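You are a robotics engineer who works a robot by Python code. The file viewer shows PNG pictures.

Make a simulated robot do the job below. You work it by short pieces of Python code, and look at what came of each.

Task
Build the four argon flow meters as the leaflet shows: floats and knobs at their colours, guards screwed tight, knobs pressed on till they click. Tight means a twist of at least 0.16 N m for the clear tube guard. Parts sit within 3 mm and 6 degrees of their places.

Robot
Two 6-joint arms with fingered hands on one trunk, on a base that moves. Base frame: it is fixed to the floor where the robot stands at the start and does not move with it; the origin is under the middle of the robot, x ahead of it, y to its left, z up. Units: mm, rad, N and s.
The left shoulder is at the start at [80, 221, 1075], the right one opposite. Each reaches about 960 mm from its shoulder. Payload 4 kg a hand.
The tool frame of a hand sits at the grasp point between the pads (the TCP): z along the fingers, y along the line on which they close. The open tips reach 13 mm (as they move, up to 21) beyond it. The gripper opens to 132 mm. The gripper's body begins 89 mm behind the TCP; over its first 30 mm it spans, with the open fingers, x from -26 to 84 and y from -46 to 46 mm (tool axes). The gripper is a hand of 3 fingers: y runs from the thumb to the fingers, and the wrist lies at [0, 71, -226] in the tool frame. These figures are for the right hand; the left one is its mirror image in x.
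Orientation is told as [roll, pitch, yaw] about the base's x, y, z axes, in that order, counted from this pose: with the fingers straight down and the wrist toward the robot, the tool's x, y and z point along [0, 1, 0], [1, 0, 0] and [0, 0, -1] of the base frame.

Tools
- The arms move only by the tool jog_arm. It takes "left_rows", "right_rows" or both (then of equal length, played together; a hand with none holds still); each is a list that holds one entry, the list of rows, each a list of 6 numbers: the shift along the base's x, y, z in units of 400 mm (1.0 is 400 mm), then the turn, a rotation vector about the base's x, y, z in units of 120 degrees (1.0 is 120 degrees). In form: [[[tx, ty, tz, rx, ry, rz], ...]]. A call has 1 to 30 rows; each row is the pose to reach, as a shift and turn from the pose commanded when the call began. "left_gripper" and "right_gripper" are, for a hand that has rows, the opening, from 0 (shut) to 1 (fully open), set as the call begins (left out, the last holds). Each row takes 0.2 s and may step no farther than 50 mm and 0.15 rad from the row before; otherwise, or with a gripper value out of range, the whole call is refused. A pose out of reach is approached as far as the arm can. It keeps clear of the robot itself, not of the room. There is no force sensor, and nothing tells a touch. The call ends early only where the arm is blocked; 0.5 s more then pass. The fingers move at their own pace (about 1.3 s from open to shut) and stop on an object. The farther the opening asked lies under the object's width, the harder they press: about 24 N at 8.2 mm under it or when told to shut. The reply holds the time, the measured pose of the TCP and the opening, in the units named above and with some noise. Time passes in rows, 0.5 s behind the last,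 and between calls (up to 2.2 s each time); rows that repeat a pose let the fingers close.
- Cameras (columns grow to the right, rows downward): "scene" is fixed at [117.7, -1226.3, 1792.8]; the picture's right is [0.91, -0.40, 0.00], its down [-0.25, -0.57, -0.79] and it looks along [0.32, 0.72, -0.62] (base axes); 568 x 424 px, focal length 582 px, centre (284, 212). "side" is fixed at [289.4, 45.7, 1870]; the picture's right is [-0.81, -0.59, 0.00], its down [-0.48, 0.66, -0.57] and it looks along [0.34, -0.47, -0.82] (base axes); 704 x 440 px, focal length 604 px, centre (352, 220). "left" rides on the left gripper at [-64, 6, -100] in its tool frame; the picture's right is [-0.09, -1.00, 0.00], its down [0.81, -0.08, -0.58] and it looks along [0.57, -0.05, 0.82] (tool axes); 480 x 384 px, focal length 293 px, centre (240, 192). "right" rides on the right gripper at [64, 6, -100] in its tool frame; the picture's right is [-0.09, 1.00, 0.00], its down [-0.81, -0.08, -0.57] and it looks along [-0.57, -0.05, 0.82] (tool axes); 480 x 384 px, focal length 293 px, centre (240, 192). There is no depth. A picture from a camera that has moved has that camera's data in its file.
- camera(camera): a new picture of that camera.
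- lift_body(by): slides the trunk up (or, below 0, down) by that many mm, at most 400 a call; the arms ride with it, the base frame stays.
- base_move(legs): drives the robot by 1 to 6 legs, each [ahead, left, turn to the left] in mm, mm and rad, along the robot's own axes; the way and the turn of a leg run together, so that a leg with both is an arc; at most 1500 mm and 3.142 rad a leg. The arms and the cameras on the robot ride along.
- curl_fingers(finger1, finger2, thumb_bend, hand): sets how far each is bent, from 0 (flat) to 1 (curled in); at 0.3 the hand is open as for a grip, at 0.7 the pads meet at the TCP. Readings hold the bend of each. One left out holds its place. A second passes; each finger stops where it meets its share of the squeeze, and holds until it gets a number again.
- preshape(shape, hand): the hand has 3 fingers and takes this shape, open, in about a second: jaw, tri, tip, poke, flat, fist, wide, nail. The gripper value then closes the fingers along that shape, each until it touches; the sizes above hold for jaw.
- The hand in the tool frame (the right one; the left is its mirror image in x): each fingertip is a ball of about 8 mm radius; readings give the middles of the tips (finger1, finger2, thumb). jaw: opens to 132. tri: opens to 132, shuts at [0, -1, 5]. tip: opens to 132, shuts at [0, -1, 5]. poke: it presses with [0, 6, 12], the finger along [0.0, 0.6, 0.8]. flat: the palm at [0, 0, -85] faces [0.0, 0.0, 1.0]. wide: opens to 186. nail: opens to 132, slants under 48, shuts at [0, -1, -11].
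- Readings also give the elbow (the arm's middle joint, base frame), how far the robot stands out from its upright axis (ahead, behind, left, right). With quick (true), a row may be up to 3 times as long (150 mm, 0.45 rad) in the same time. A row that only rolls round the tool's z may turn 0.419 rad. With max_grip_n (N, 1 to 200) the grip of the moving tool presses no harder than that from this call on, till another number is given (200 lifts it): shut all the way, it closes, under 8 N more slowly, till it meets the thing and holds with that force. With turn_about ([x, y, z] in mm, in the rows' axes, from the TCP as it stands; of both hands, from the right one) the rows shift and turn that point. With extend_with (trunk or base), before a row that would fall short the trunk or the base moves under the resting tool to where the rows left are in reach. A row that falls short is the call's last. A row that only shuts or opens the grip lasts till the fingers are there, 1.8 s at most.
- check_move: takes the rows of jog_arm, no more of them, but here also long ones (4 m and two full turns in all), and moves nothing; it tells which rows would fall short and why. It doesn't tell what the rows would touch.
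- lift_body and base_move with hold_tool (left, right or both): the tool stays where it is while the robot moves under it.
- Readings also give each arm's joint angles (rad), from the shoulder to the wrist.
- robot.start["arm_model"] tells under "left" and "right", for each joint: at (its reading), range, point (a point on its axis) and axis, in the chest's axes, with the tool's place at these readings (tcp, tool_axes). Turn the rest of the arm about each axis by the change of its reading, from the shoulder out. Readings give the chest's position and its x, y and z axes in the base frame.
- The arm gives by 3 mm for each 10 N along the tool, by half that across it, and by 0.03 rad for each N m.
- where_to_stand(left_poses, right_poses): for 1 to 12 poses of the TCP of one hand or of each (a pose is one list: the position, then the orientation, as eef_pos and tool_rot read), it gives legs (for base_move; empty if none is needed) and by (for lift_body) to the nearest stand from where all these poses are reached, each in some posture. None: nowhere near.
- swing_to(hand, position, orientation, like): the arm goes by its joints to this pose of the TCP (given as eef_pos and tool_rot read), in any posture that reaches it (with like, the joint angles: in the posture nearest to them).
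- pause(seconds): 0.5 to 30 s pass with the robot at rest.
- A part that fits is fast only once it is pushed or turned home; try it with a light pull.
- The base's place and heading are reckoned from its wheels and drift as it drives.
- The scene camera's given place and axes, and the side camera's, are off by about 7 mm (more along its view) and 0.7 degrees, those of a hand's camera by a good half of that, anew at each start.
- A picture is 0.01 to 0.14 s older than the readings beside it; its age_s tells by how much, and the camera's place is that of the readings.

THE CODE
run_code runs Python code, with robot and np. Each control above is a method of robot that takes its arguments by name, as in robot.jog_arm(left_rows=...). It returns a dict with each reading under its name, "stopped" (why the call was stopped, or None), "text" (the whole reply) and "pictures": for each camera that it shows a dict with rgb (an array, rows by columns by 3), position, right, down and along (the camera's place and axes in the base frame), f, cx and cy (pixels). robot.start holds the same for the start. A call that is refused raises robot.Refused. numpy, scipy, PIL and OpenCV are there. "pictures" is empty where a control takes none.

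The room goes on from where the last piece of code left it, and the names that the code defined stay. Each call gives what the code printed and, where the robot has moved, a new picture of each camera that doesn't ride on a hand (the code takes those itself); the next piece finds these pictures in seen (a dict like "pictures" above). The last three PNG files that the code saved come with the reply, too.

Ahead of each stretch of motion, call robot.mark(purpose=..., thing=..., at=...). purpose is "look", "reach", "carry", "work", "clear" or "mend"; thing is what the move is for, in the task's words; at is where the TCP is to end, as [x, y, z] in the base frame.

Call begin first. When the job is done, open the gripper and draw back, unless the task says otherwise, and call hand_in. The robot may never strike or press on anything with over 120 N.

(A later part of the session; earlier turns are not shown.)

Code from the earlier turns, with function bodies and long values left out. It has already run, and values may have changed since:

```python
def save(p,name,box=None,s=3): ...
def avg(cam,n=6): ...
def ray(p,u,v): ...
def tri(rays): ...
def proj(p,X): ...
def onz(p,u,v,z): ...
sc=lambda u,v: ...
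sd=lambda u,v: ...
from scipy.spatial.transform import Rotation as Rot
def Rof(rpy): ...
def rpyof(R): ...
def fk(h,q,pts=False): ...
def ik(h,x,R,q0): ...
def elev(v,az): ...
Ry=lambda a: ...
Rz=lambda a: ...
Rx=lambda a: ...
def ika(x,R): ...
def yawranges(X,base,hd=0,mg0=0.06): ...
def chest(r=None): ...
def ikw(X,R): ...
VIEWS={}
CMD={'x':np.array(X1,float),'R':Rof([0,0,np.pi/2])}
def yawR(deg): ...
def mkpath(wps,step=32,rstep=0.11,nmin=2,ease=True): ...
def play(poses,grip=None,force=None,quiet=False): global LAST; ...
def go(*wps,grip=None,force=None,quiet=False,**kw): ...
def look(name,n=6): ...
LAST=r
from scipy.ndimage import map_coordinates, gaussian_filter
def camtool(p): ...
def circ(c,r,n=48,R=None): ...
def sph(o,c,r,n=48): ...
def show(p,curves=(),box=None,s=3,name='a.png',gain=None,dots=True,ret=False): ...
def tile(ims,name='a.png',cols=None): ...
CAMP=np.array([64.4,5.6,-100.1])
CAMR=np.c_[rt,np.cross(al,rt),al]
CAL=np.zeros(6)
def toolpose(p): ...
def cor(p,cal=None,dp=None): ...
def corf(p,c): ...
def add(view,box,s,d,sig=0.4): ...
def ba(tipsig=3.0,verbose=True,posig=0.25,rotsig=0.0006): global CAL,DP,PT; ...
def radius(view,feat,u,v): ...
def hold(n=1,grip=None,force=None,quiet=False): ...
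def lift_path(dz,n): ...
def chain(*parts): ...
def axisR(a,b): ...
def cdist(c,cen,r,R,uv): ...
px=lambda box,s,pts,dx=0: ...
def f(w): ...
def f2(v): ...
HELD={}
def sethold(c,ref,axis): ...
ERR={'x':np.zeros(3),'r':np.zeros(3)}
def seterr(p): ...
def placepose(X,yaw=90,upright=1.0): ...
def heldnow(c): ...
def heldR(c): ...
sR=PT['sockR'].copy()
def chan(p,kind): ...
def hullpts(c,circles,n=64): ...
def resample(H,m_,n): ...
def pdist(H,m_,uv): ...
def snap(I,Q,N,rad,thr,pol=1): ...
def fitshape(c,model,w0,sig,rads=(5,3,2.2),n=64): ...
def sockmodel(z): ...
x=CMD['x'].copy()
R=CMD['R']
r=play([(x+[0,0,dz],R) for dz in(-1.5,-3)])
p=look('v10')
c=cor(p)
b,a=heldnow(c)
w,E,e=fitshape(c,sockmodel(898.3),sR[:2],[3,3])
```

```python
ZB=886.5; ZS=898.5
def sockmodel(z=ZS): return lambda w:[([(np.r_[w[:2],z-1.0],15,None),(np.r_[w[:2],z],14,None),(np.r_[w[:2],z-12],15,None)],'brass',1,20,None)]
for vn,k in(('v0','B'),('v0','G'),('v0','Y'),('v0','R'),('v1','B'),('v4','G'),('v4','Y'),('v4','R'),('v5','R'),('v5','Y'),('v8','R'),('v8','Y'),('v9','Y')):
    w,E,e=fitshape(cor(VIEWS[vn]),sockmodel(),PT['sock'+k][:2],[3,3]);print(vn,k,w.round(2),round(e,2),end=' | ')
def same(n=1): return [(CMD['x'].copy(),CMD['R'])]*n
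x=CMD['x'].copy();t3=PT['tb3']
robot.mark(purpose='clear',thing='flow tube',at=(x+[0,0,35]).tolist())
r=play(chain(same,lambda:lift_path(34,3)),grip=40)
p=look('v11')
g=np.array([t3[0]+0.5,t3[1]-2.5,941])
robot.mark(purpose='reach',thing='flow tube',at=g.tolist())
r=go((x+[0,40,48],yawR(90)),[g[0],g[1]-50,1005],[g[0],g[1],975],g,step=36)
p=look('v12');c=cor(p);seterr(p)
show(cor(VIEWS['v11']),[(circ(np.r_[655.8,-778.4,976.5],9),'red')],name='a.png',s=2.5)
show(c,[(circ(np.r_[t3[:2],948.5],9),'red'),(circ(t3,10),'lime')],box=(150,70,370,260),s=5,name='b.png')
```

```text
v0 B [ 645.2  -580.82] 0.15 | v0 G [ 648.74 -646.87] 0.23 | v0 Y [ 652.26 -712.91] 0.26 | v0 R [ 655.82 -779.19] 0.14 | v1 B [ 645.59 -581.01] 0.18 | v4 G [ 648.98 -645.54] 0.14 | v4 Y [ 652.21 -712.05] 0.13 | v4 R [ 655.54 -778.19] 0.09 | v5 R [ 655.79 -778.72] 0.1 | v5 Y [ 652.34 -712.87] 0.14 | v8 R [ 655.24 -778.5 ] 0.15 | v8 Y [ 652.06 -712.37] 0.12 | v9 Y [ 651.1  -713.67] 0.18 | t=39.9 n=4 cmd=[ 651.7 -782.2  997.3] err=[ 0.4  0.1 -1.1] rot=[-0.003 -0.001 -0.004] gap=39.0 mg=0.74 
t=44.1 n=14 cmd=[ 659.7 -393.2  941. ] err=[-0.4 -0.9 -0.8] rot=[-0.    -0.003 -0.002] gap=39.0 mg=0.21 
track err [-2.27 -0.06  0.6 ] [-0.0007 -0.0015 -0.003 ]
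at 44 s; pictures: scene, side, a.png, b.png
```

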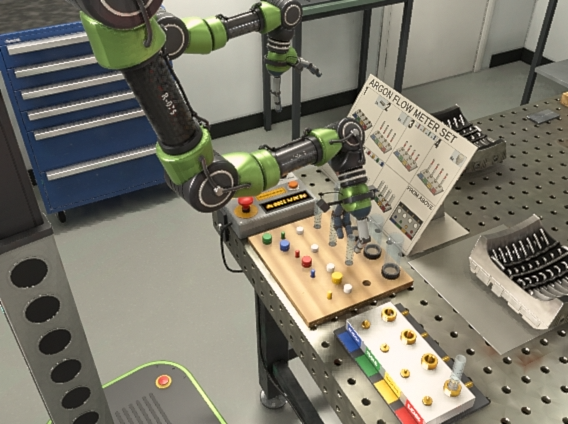

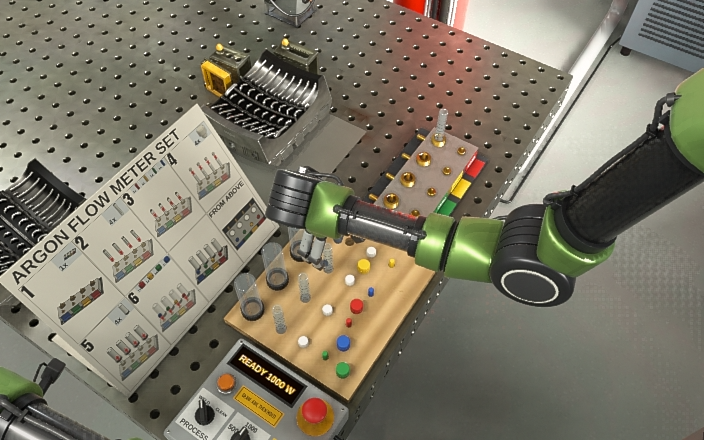

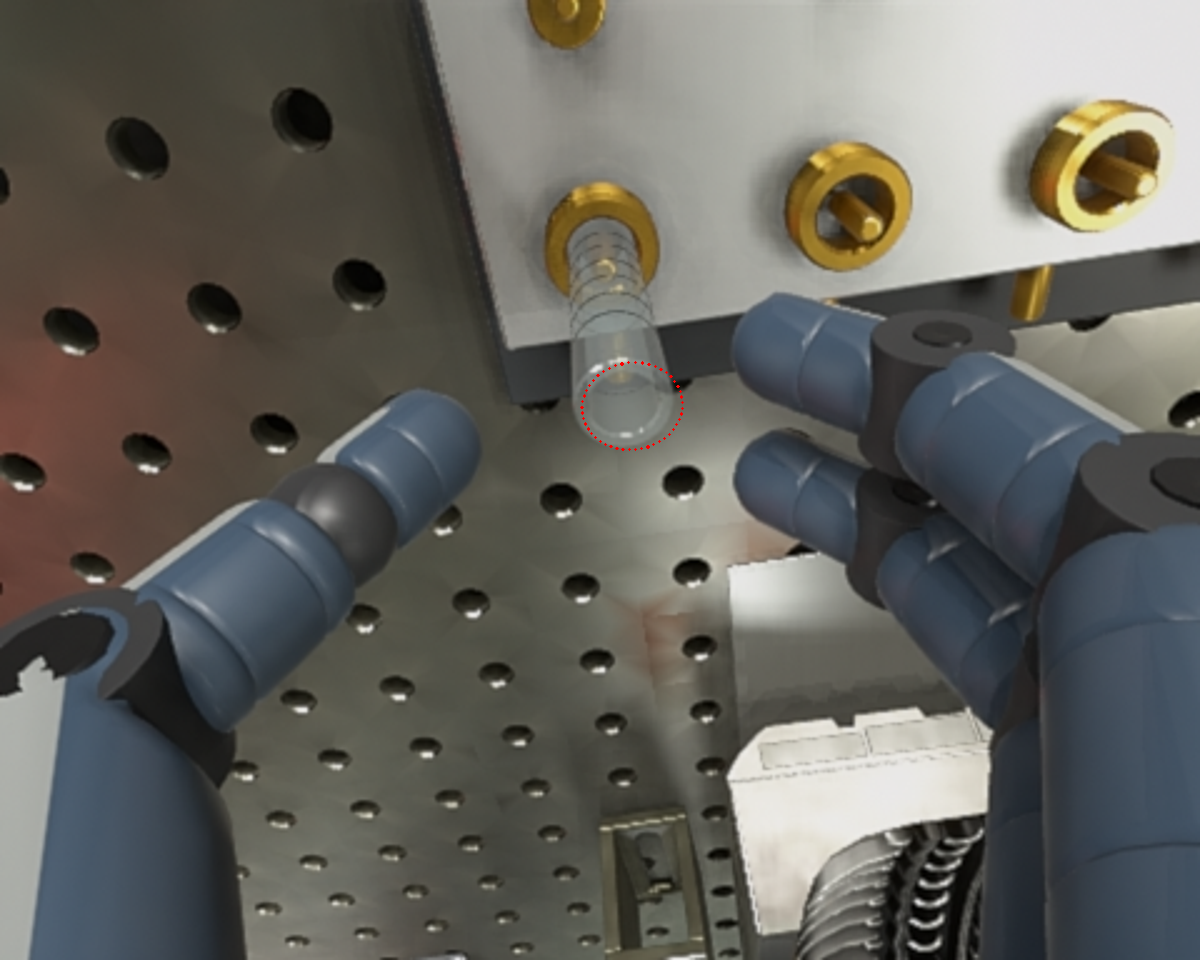

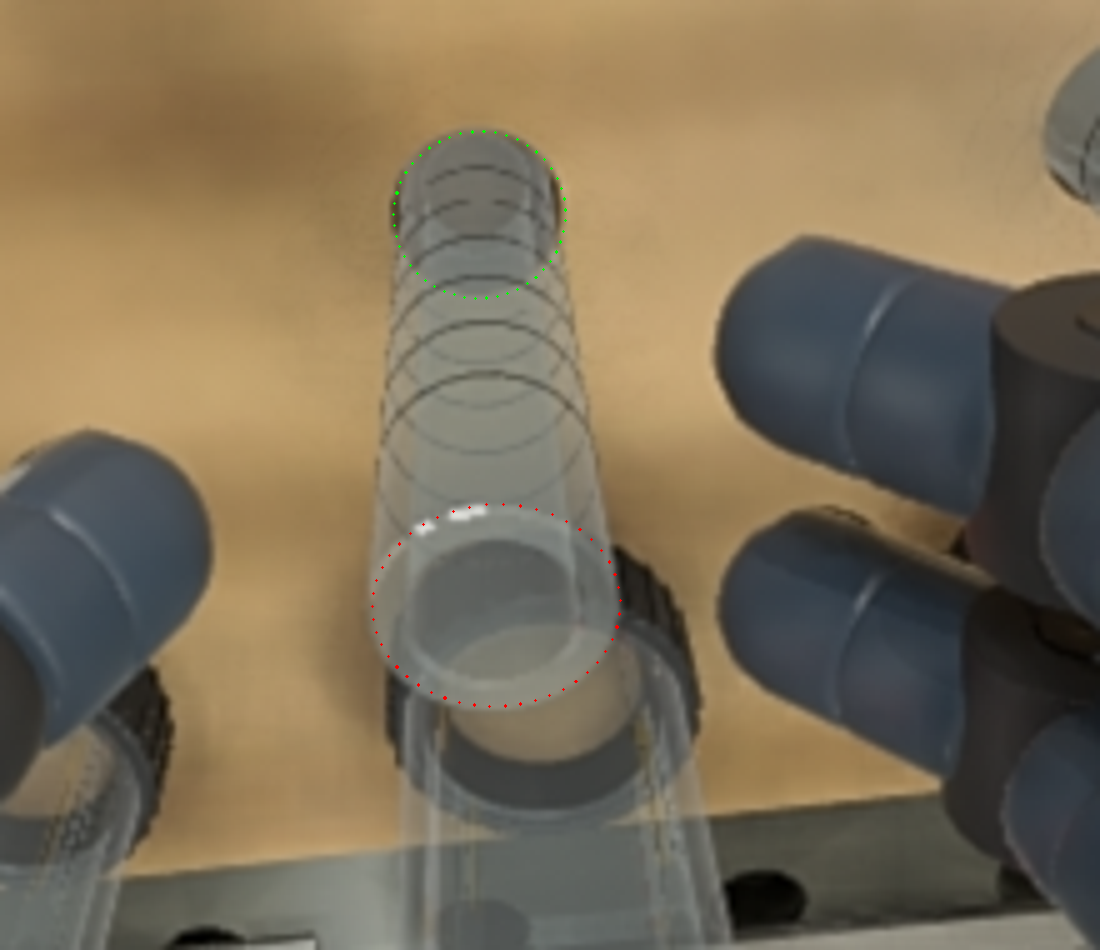

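```python
def intool(c,X): return c['tR'].T@(np.array(X)-c['tx'])
X=onz(c,150+495/5,70+607/5,c['tx'][2]+7.4);it=intool(c,X);print(it)
d=c['tR']@np.r_[it[0],it[1]-2.4,0]
r=play([(CMD['x']+np.r_[d[:2],0],CMD['R'])])
r=hold(1,grip=8,force=14);print(r['right_fingertips'],r['right_bend'])
p=look('v13');c=cor(p)
show(c,[],box=(150,70,370,260),s=5,name='b.png')
```

```text
[-1.12036186  2.50470536 -7.40016722]
t=44.7 n=1 cmd=[ 660.8 -393.1  941. ] err=[-0.3  0.6  1. ] rot=[-0.    -0.005 -0.002] gap=39.0 mg=0.31 
t=46.3 n=1 cmd=[ 660.8 -393.1  941. ] err=[-0.4  0.7  0.8] rot=[-0.    -0.003 -0.002] gap=11.4 mg=0.31 
[[12.7, 11.9, 5.1], [-12.4, 11.0, 4.0], [-0.7, -10.3, 3.3]] [0.68, 0.68, 0.67]
at 46 s; pictures: scene, side, b.png
```

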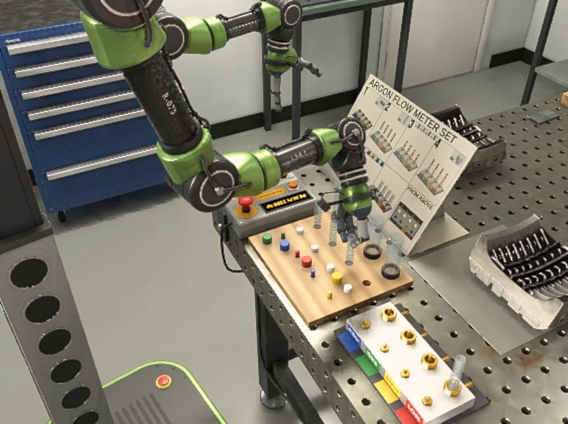

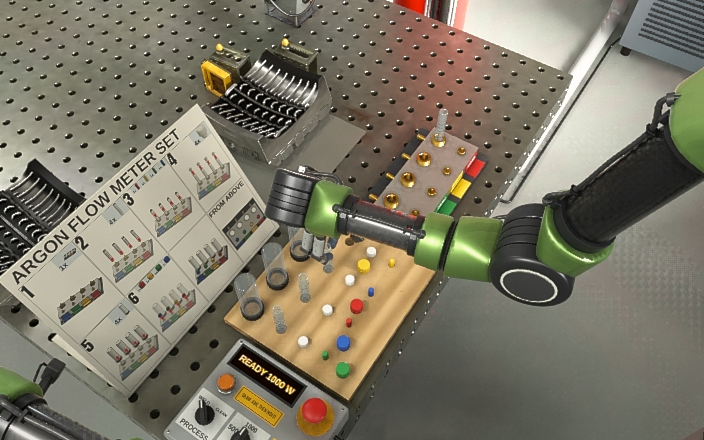

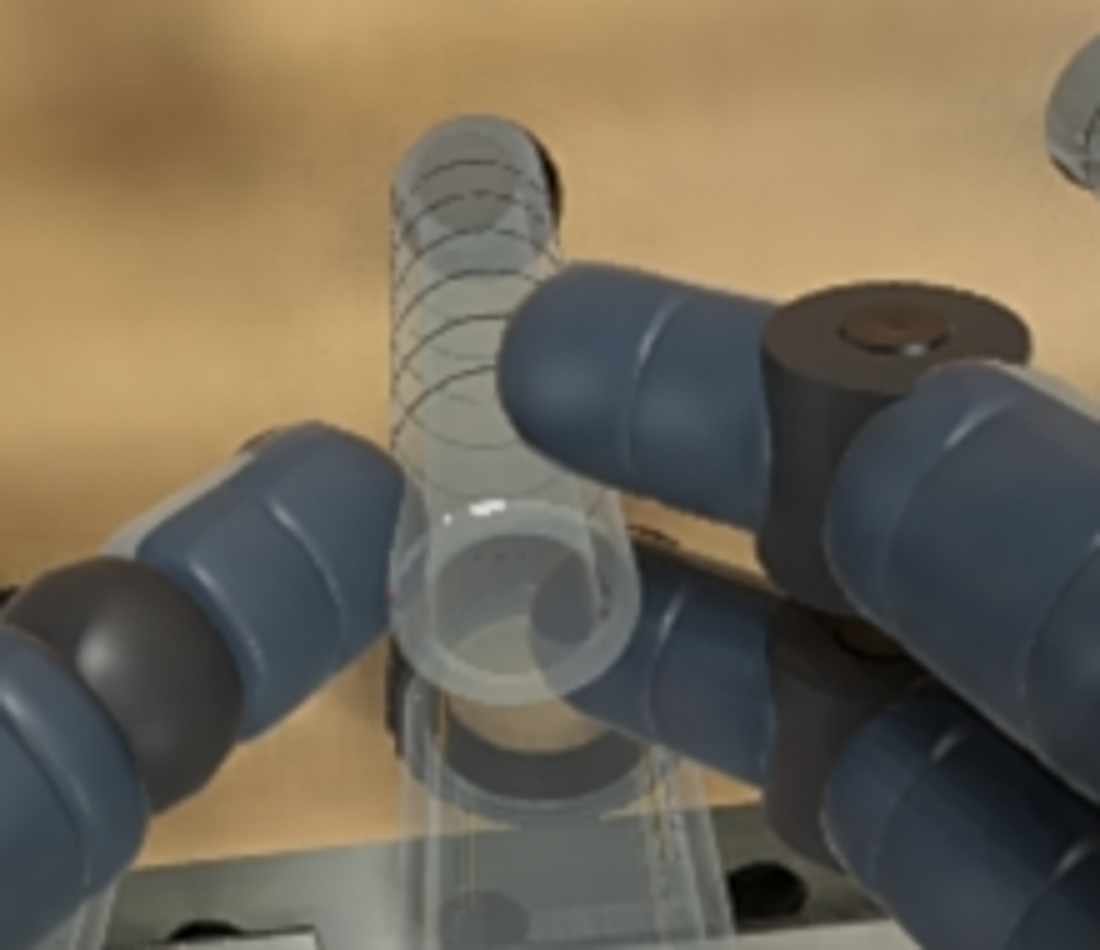

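```python
def camT():
    C=Rot.from_rotvec(CAL[3:]).as_matrix()@CAMR;return dict(position=CAMP+CAL[:3],right=C[:,0],down=C[:,1],along=C[:,2],f=293.3,cx=240,cy=192)
def onx(u,v,x):
    o,d=ray(camT(),u,v);return (o+d*(x-o[0])/d[0]).round(1)
print('gap39 thumb tip',onx(425/2.5,445/2.5,0),'j1',onx(335/2.5,520/2.5,0),'j2 side',onx(60/2.5,640/2.5,10))
print('gap39 f1 j1 side',onx(941/2.5,335/2.5,21),'j2 side',onx(1190/2.5,480/2.5,23))
print('shut thumb j1',onx(520/3,605/3,0),'j2',onx(190/3,735/3,10),'f1 j1',onx(940/3,410/3,21),'j2',onx(1230/3,562/3,23))
SOCK={'B':np.array([645.5,-580.8,ZS]),'G':np.array([648.9,-646.4,ZS]),'Y':np.array([652.2,-712.4,ZS]),'R':np.array([655.6,-778.4,ZS])}
ERR['x']=np.array([-0.3,0.3,-0.3]);ERR['r']=np.array([-0.003,-0.002,-0.003])
HELD['p']=np.array([0,0.3,82.]);HELD['a']=np.array([0,0.045,-0.999])
def carry_tube(k):
    x=CMD['x'].copy();tx,tR=placepose(SOCK[k]+[0,0,17])
    robot.mark(purpose='carry',thing='flow tube',at=(tx-[0,0,29]).tolist())
    ps=chain(lambda:lift_path(30,3),lambda:mkpath([(x+[0,-8,64],None),(x+[-3,-60,76],None),(tx+[0,25,12],tR),(tx,tR)],step=34))
    return play(ps)
r=carry_tube('Y');print(r['right_fingertips'])
p=look('v14');c=cor(p);seterr(p)
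def tubefit(c,top0,tilt0=(0,0),zsig=0.6,ztop=None):
    g=chan(c,'gray');I=gaussian_filter(g,1.6)-gaussian_filter(g,0.45);a=c['rgb'].astype(float)
    free=gaussian_filter(((a[...,2]-a[...,0])>0.22*a[...,2]+4).astype(float),1.2)<0.15
    Gx,Gy=np.gradient(gaussian_filter(g,0.7));Gm=np.hypot(Gx,Gy)
    dirs=c['position'][:2]-np.array(top0[:2]);a0=np.arctan2(dirs[1],dirs[0])
    def arc(cen,R,r,lo,hi,n):
        t=a0+np.linspace(lo,hi,n);return cen+np.c_[np.cos(t),np.sin(t),0*t]@R.T*r
    def samp(M,X):
        uv=proj(c,X);co=[uv[:,1]-.5,uv[:,0]-.5];return map_coordinates(M,co,order=1)*map_coordinates(free.astype(float),co,order=1)
    def score(v,Is):
        R=axisR(*v[3:]/100);s=0
        for d in(20,30,40,50,60,70): s+=np.clip(samp(Is,arc(v[:3]-R[:,2]*d,R,9.02,-1.25,1.25,30)),-3,14).sum()
        s+=1.5*np.clip(samp(Is,arc(v[:3]-R[:,2]*20,R,9.02,np.pi-0.7,np.pi+0.7,20)),-3,14).sum()
        s+=np.clip(samp(Gm,arc(v[:3],R,8.95,0.9,2*np.pi-0.9,50)),0,8).sum()
        return -s+((v[2]-(top0[2] if ztop is None else ztop))/zsig)**2*8
    from scipy.optimize import minimize
    best=None;rng=np.random.default_rng(0)
    for i in range(14):
        v0=np.r_[top0,tilt0]+(rng.normal(size=5)*[1,1,0.4,1.3,1.3] if i else 0)
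        s=minimize(score,v0,args=(I,),method='Nelder-Mead',options=dict(initial_simplex=v0+np.vstack([np.zeros(5),np.eye(5)*0.6]),xatol=0.02,fatol=0.05))
        if best is None or s.fun<best.fun: best=s
    v=best.x;R=axisR(*v[3:]/100);return v[:3],R,best.fun
b,a=heldnow(c);top,R,sc_=tubefit(c,b+a*90,(-a[1]*100,a[0]*100),ztop=c['tx'][2]+7.6);print(top,R[:,2],sc_)
sethold(c,top-90*R[:,2],R[:,2]);w,E,e=fitshape(c,sockmodel(),SOCK['Y'][:2],[3,3]);print('sock',w,'b-S',top-90*R[:,2]-np.r_[w,ZS])
show(c,[(E,'lime')]+[(circ(top-R[:,2]*s_,9,36,R=R),'red') for s_ in (0,20,70,90)],box=(200,60,300,220),s=8,name='a.png',gain=1)
```

```text
gap39 thumb tip [  0.  -28.6   4.2] j1 [ -0.  -37.7 -13.8] j2 side [ 10.  -53.6 -43.6]
gap39 f1 j1 side [ 21.   41.  -14.7] j2 side [ 23.   47.5 -47.4]
shut thumb j1 [  0.  -24.2 -11.8] j2 [ 10.  -45.  -40.6] f1 j1 [ 21.   23.2 -12.9] j2 [ 23.   36.4 -44.3]
t=51.0 n=16 cmd=[ 652.5 -716.7  997.7] err=[-1.   0.9 -0.5] rot=[-0.003  0.003 -0.005] gap=10.7 mg=0.17 
[[11.2, 12.2, 5.1], [-12.0, 12.6, 4.4], [0.9, -12.6, 2.8]]
track err [-2.56  0.12  0.72] [-0.0076  0.0016 -0.0049]
[ 650.73930937 -713.69406696 1005.94853364] [-0.00483098 -0.01608647  0.99985893] -1847.830920212383
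held [-1.52  0.99 82.57] [ 0.008  0.024 -1.   ]
sock [ 651.4397733  -713.18759211] b-S [-0.26567532  0.94130722 17.46122961]
at 51 s; pictures: scene, side, a.png
```

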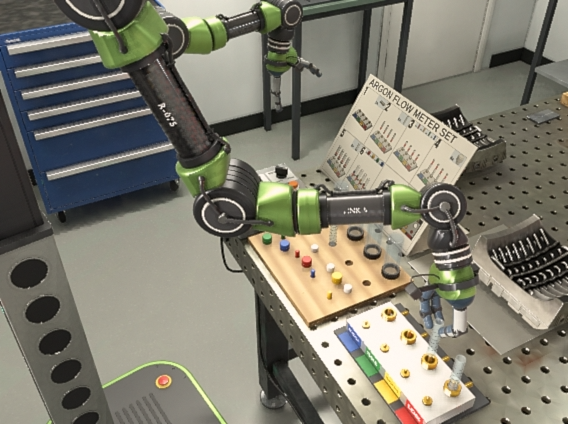

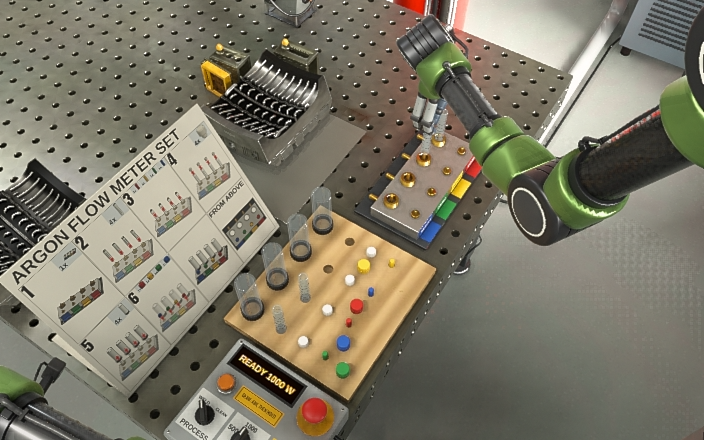

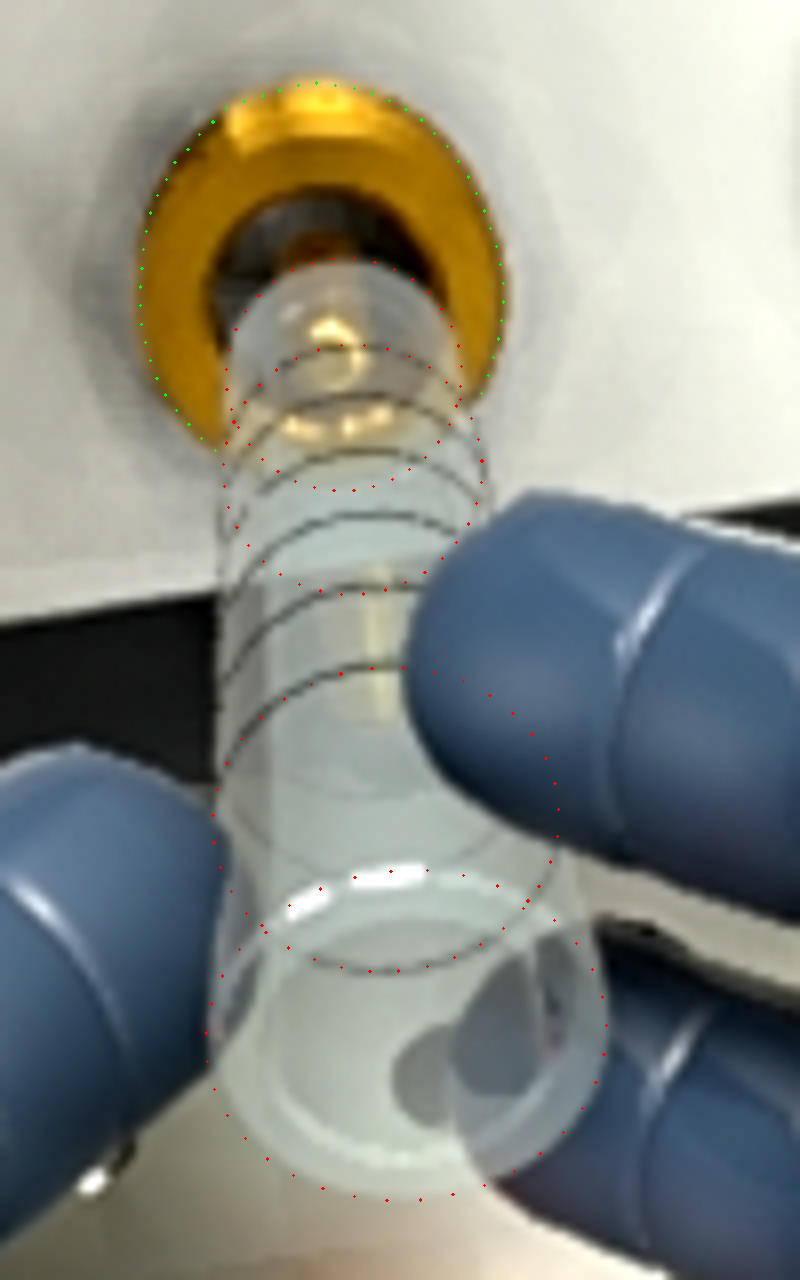

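```python
def relpose(c,b,a,tgt,up=1.0):
    "commanded pose that takes the held point b (axis a), as seen in c, to tgt"
    dR=Rot.from_rotvec(np.cross(a,[0,0,1])*up).as_matrix()
    return CMD['x']+(np.array(tgt)-b)+(dR-np.eye(3))@(c['tx']-b),dR@CMD['R']
def tube_meas(name,k,ztop=7.6,pic='a.png'):
    p=look(name,4);c=cor(p);b,a=heldnow(c)
    top,R,sc_=tubefit(c,b+a*90,(-a[1]*100,a[0]*100),ztop=c['tx'][2]+ztop);b=top-90*R[:,2];sethold(c,b,R[:,2])
    w,E,e=fitshape(c,sockmodel(),SOCK[k][:2],[3,3]);S=np.r_[w,ZS];print('score',round(sc_),'sock',w.round(2),'b-S',(b-S).round(2),'axis',R[:,2].round(3))
    show(c,[(E,'lime')]+[(circ(top-R[:,2]*s_,9,24,R=R),'red') for s_ in (0,20,90)],box=(200,60,300,220),s=7,name=pic,gain=1)
    return c,b,R[:,2],S
S=np.r_[w,ZS];b=top-90*R[:,2];a=R[:,2]
r=go(relpose(c,b,a,S+[0,0,13]),relpose(c,b,a,S+[0,0,2]),step=6)
c,b,a,S=tube_meas('v15','Y')
```

```text
t=51.9 n=3 cmd=[ 653.2 -716.3  982.3] err=[-1.1 -0.1 -0.7] rot=[ 0.003  0.002 -0.002] gap=10.7 mg=0.64 
held [-1.67  1.08 82.36] [ 0.013  0.023 -1.   ]
score -1813 sock [ 651.96 -712.05] b-S [0.57 0.59 2.54] axis [-0.004 -0.012  1.   ]
at 52 s; pictures: scene, side, a.png
```

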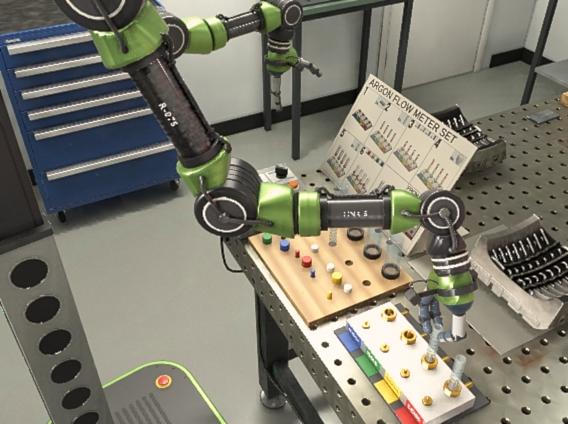

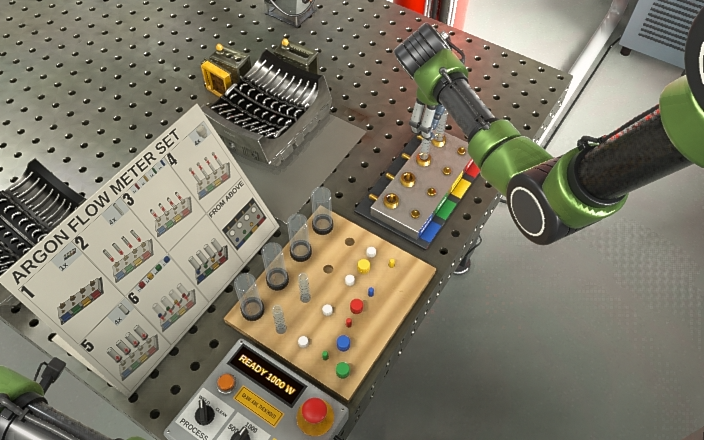

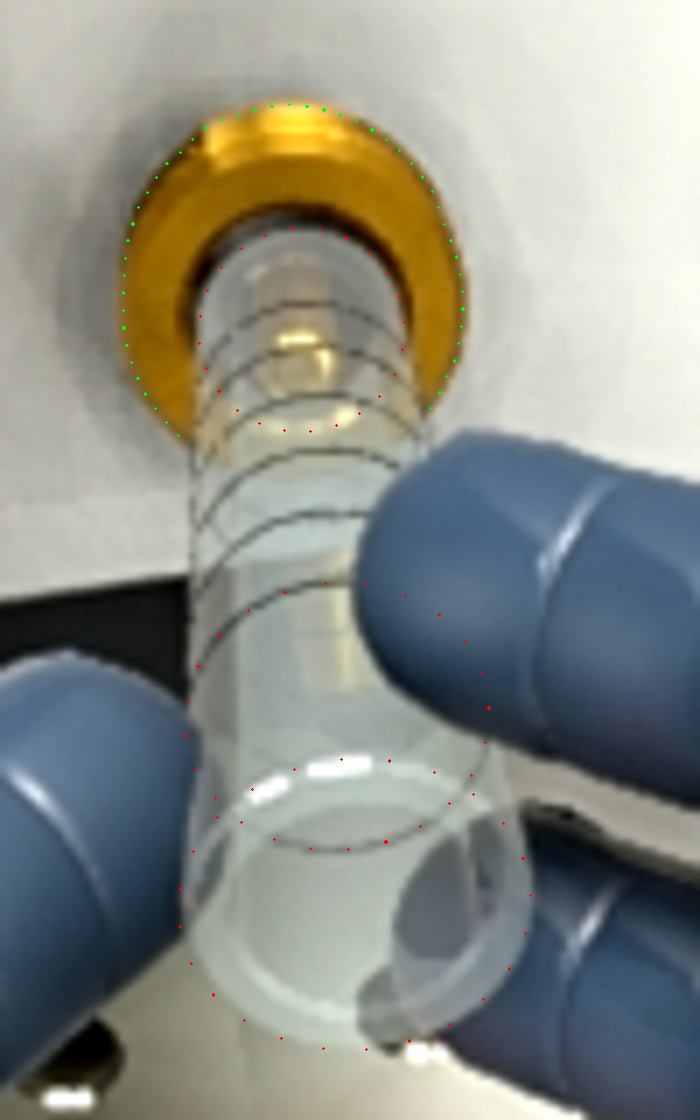

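```python
keep=dict(HELD)
for vn,zt in(('v5',8.3),('v7',9.9),('v8',9.9)):
    cc=cor(VIEWS[vn]);t0=cc['tx']+cc['tR']@np.array([-3.2,3.5,-zt]);top,R,sc_=tubefit(cc,t0,(0,0));w,E,e=fitshape(cc,sockmodel(),SOCK['R'][:2],[3,3]);print(vn,round(sc_),(top-90*R[:,2]-np.r_[w,ZS]).round(2),R[:,2].round(3))
def zerr(name):
    p=look(name,2);return 0.5*(toolpose(p)[0][2]+LAST['right_eef_pos'][2])-CMD['x'][2]
def tube_in(b,S,name):
    h_=b[2]-S[2];x=CMD['x']+np.r_[(S-b)[:2],0];R=CMD['R'];f0=np.array(LAST['right_fingertips'])
    r=play([(x+[0,0,dz],R) for dz in(-0.2*h_,-0.7*h_,-h_-1.2,-h_-3.5)])
    ze=zerr(name);print('zerr',round(ze,2),(np.array(r['right_fingertips'])-f0).round(1).tolist())
    if ze>1.2: return False
    r=play([(x+[0,0,-h_-dz],R) for dz in(7,10.5,13,14)])
    print('seat zerr',round(zerr(name+'s'),2),(np.array(r['right_fingertips'])-f0).round(1).tolist());return True
ok=tube_in(b,S,'v16')
tile([show(VIEWS[k],box=(205,70,290,230),s=7,gain=1,ret=True) for k in('v16','v16s') if k in VIEWS],'a.png')
```

```text
v5 -1481 [0.17 0.86 3.84] [-0.003  0.009  1.   ]
v7 -1321 [ 1.04 -0.36  0.39] [-0.024 -0.015  1.   ]
v8 -1400 [ 0.71  0.39 -1.89] [-0.015 -0.009  1.   ]
t=53.1 n=4 cmd=[ 652.6 -716.9  976.3] err=[0.  0.2 0.6] rot=[ 0.007  0.001 -0.003] gap=10.7 mg=0.67 
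zerr 0.85 [[0.0, 0.0, 0.0], [0.0, 0.0, 0.0], [0.0, 0.0, 0.0]]
t=54.4 n=4 cmd=[ 652.6 -716.9  965.8] err=[1.6 0.5 1.6] rot=[ 0.005  0.    -0.002] gap=11.2 mg=0.70 
seat zerr 1.96 [[0.5, -0.9, -1.4], [-0.3, -1.0, -0.8], [-1.0, 1.0, -0.6]]
at 54 s; pictures: scene, side, a.png
```

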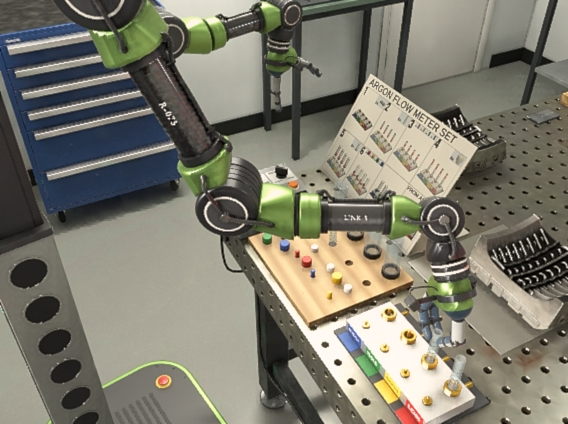

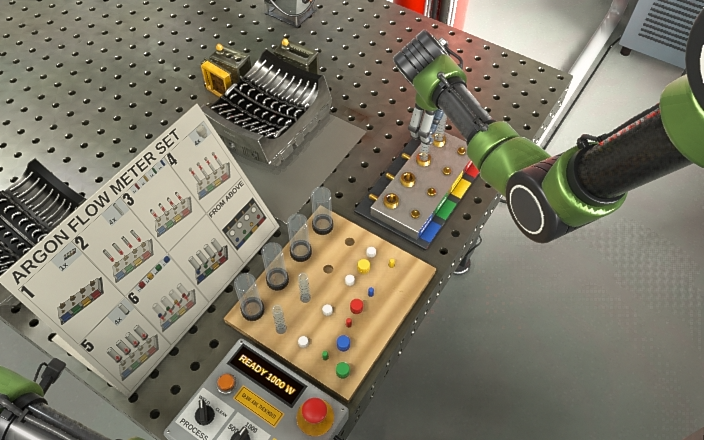

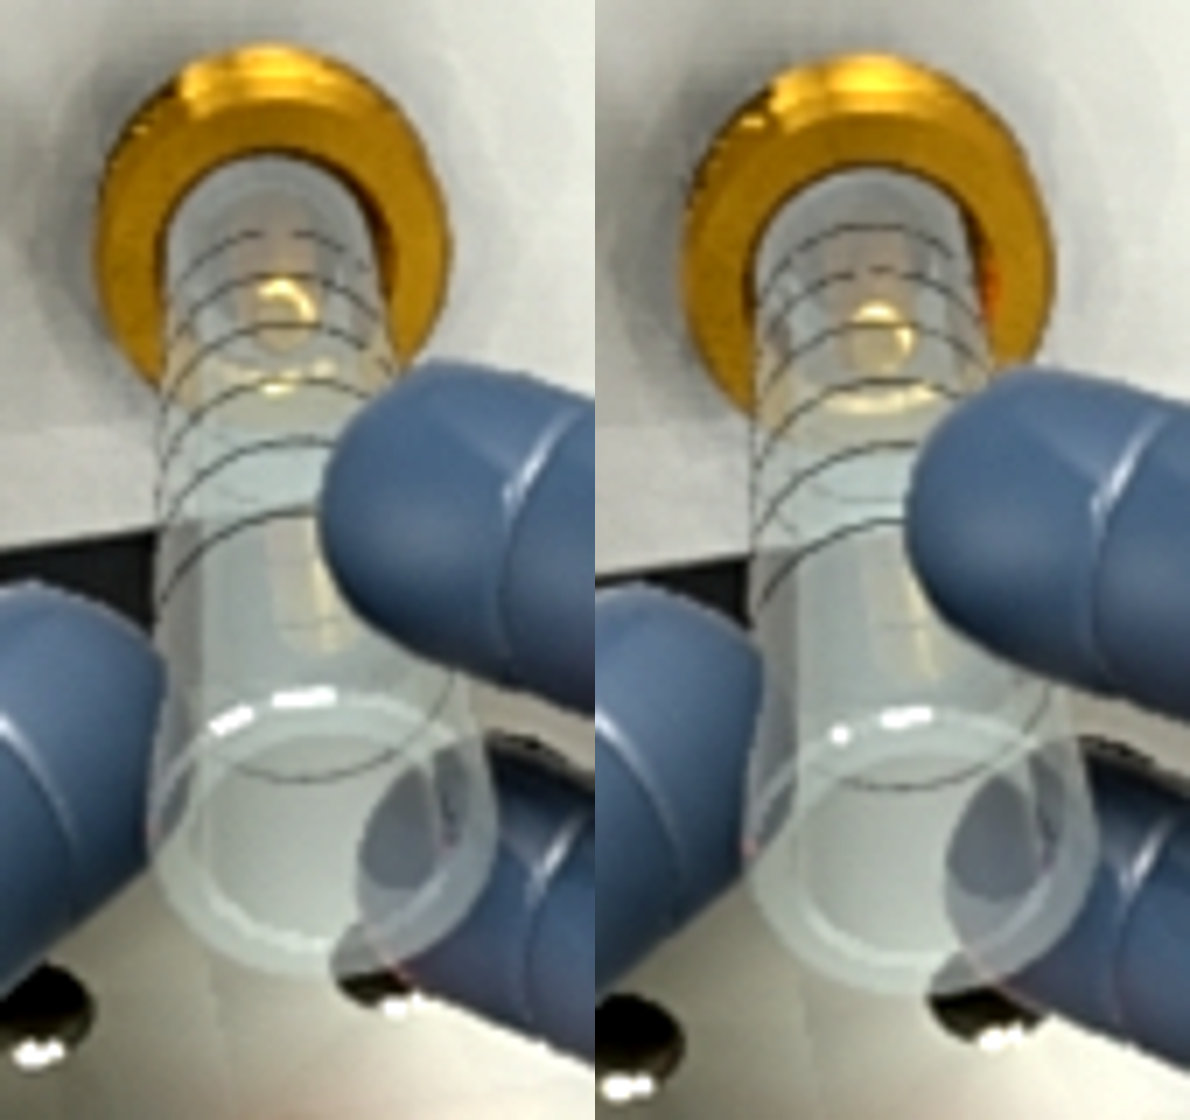

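```python
HOLE={4:PT['tb4'].copy(),3:PT['tb3'].copy(),2:np.array([655.4,-317,869.8]),1:np.array([651.7,-243.3,869.8])}
for k in(2,1):
    for z in(941,975,1010): print(k,z,[round(ikw([*HOLE[k][:2],z],yawR(y))[1],2) for y in(90,100,110,120)])
```

```text
2 941 [np.float64(0.23), np.float64(0.32), np.float64(0.42), np.float64(0.52)]
2 975 [np.float64(0.15), np.float64(0.24), np.float64(0.34), np.float64(0.45)]
2 1010 [np.float64(0.07), np.float64(0.16), np.float64(0.26), np.float64(0.37)]
1 941 [np.float64(0.18), np.float64(0.27), np.float64(0.36), np.float64(0.45)]
1 975 [np.float64(0.09), np.float64(0.18), np.float64(0.27), np.float64(0.37)]
1 1010 [np.float64(0.01), np.float64(0.1), np.float64(0.2), np.float64(0.3)]
at 54 s; pictures: none, as the robot has not moved
```

```python
def tiltR(yaw,t): return yawR(yaw)@Rot.from_rotvec([-t,0,0]).as_matrix()
print((tiltR(90,0.024).T@[0,0,1]).round(3))
def release(thing,grip,dz=30,name=None):
    robot.mark(purpose='clear',thing=thing,at=(CMD['x']+[0,0,dz]).tolist())
    r=play(chain(same,lambda:lift_path(dz,3)),grip=grip)
    if name: return look(name,4)
def to_tube(i,yaw):
    x=CMD['x'].copy();R=tiltR(yaw,0.024);g=np.r_[HOLE[i][:2]+[1.2,0],937]-R@[0,3.3,4]
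    robot.mark(purpose='reach',thing='flow tube',at=g.tolist())
    r=go(x+[0,40,8],([g[0],g[1]-50,995],R),[g[0],g[1],972],g,step=36,grip=39)
    p=look('tube%d'%i,4);c=cor(p);top,Rt,sc_=tubefit(c,np.r_[HOLE[i][:2],948.5],(0,0),ztop=948.5)
    it=intool(c,top-Rt[:,2]*11.5);print(round(sc_),top.round(1),Rt[:,2].round(3),'in tool',it.round(2))
    show(c,[(circ(top-Rt[:,2]*s_,9,24,R=Rt),'red') for s_ in (0,20,70)],box=(150,70,370,260),s=4,name='b.png')
    return c,it
p=release('flow tube',34,name='relY');show(p,name='a.png',s=2)
c,it=to_tube(2,105)
```

```text
[ 0.     0.024 -1.   ]
t=56.5 n=4 cmd=[ 652.6 -716.9  995.8] err=[-0.5 -0.2  0.4] rot=[ 0.005  0.001 -0.001] gap=33.1 mg=0.64 
t=60.5 n=14 cmd=[ 657.5 -320.3  940.9] err=[ 1.4  1.  -0.7] rot=[-0.001  0.002  0.002] gap=38.4 mg=0.30 
-2167 [ 654.9 -316.5  948.7] [-0.008 -0.001  1.   ] in tool [1.76 3.33 3.71]
at 61 s; pictures: scene, side, a.png, b.png
```

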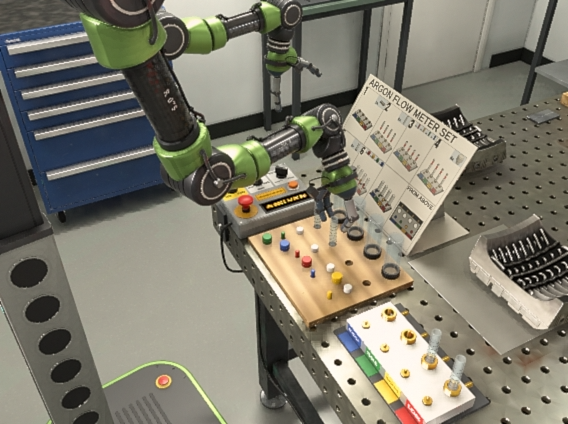

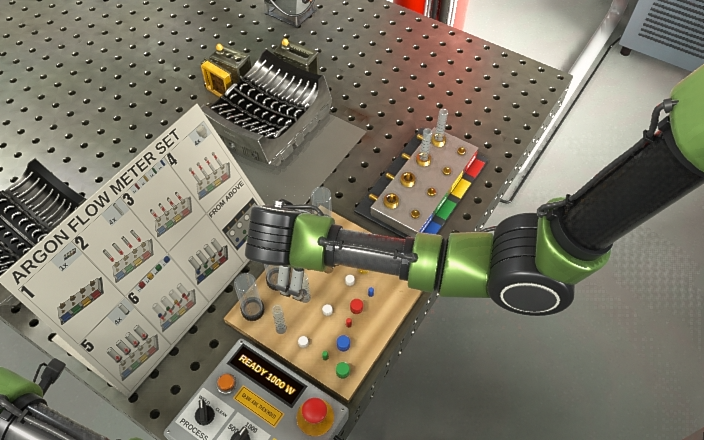

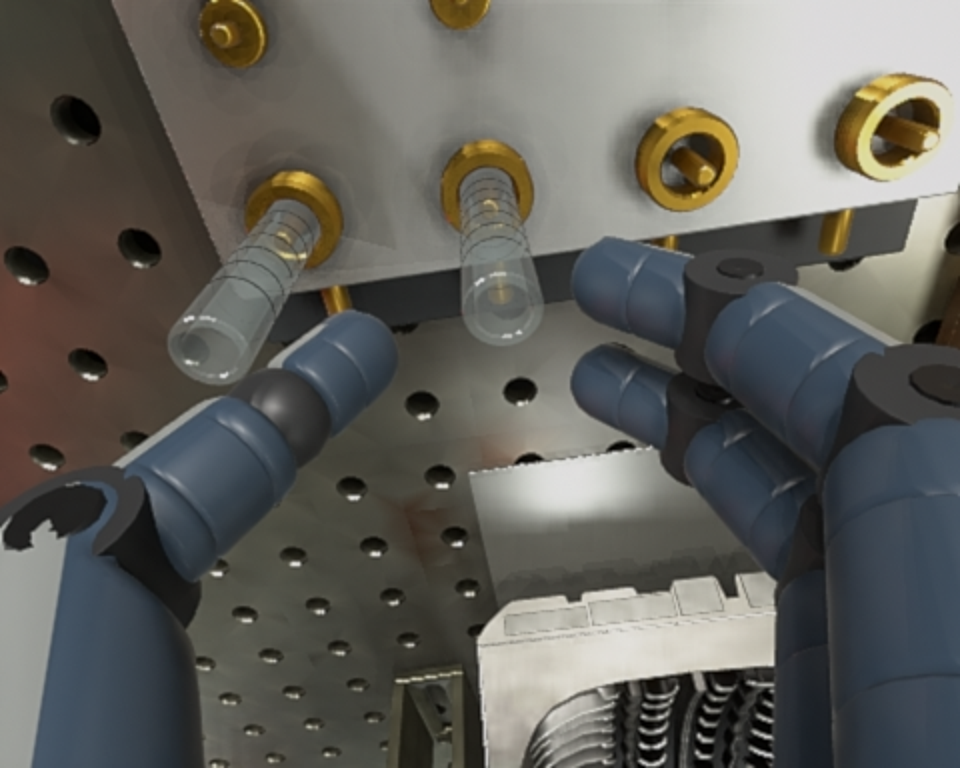

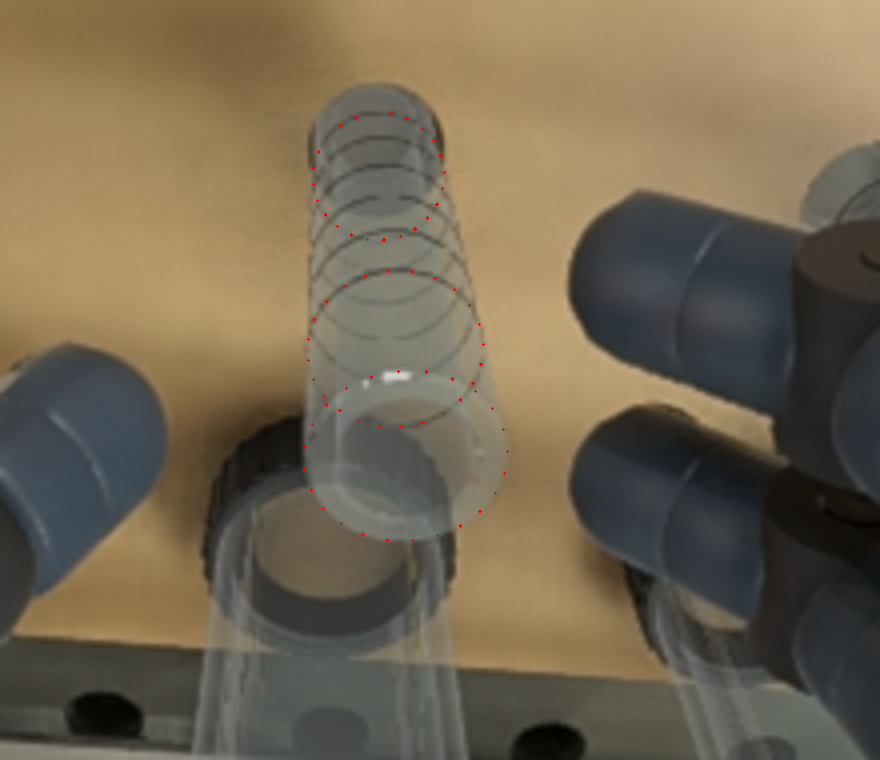

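```python
def centre(c,it,ref,tol=0.6):
    d=c['tR']@np.r_[it[:2]-np.array(ref),0];d[2]=0
    if np.linalg.norm(d)>tol: play([(CMD['x']+d,CMD['R'])])
centre(c,it,(-0.6,3.3))
r=hold(1,grip=8,force=14);print(r['right_fingertips'])
HELD['p']=np.array([-1.2,1.0,82.4]);HELD['a']=np.array([0.005,0.026,-1]);ERR['x']=np.array([-0.8,0.3,0]);ERR['r']=np.array([0,0.001,-0.003])
r=carry_tube('G');print(r['right_fingertips'])
c,b,a,S=tube_meas('tG1','G')
```

```text
t=61.1 n=1 cmd=[ 655.2 -320.9  940.9] err=[ 0.7  0.2 -0.8] rot=[-0.001  0.002  0.002] gap=38.4 mg=0.38 
t=62.7 n=1 cmd=[ 655.2 -320.9  940.9] err=[ 0.7  0.3 -0.8] rot=[-0.001  0.002  0.002] gap=11.5 mg=0.38 
[[11.7, 11.5, 4.7], [-11.5, 12.3, 4.2], [-0.6, -12.3, 3.5]]
t=67.4 n=16 cmd=[ 648.9 -649.8  997.9] err=[-0.1  2.2  0.5] rot=[-0.     0.004  0.002] gap=10.4 mg=0.24 
[[12.0, 12.9, 5.0], [-11.5, 12.3, 4.2], [-0.6, -12.3, 3.5]]
held [ 1.1  -0.74 82.23] [-0.014  0.054 -0.998]
score -1997 sock [ 648.91 -647.95] b-S [-1.7  -0.67 18.12] axis [0.019 0.028 0.999]
at 67 s; pictures: scene, side, a.png
```

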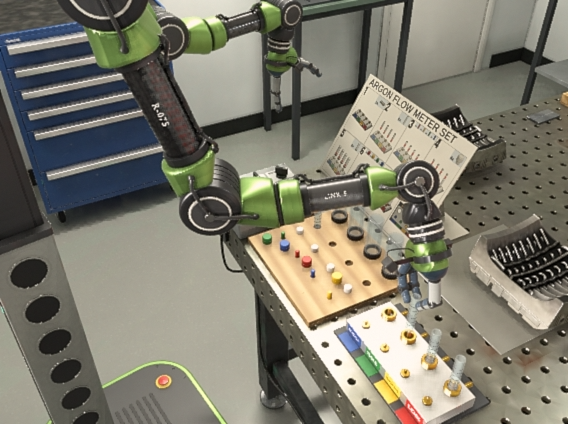

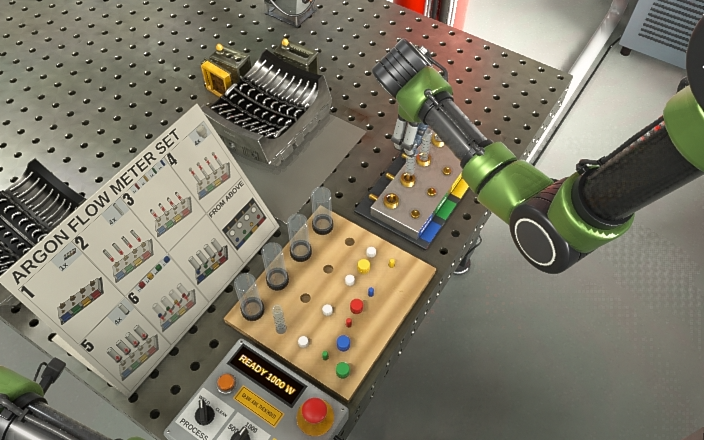

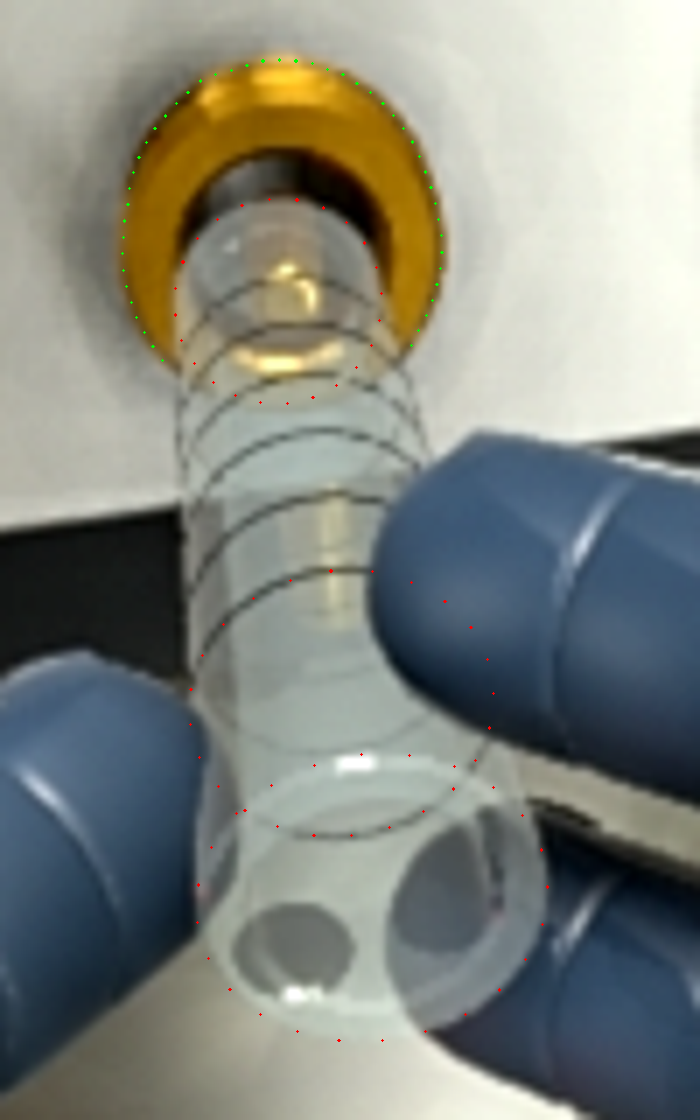

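```python
r=go(relpose(c,b,a,S+[0,0,13]),relpose(c,b,a,S+[0,0,2]),step=6)
c,b,a,S=tube_meas('tG2','G')
if np.linalg.norm((b-S)[:2])<1.3:
    ok=tube_in(b,S,'tG3')
    tile([show(VIEWS[k],box=(205,70,290,230),s=6,gain=1,ret=True) for k in('tG3','tG3s') if k in VIEWS],'b.png')
```

```text
t=68.6 n=4 cmd=[ 649.  -651.5  981.7] err=[ 0.4 -1.2  0.1] rot=[-0.002  0.004 -0.001] gap=10.3 mg=0.56 
held [ 0.17 -1.06 82.31] [-0.002  0.056 -0.998]
score -2025 sock [ 646.94 -646.26] b-S [ 1.48 -1.3   0.68] axis [-0.008  0.003  1.   ]
at 69 s; pictures: scene, side, a.png
```

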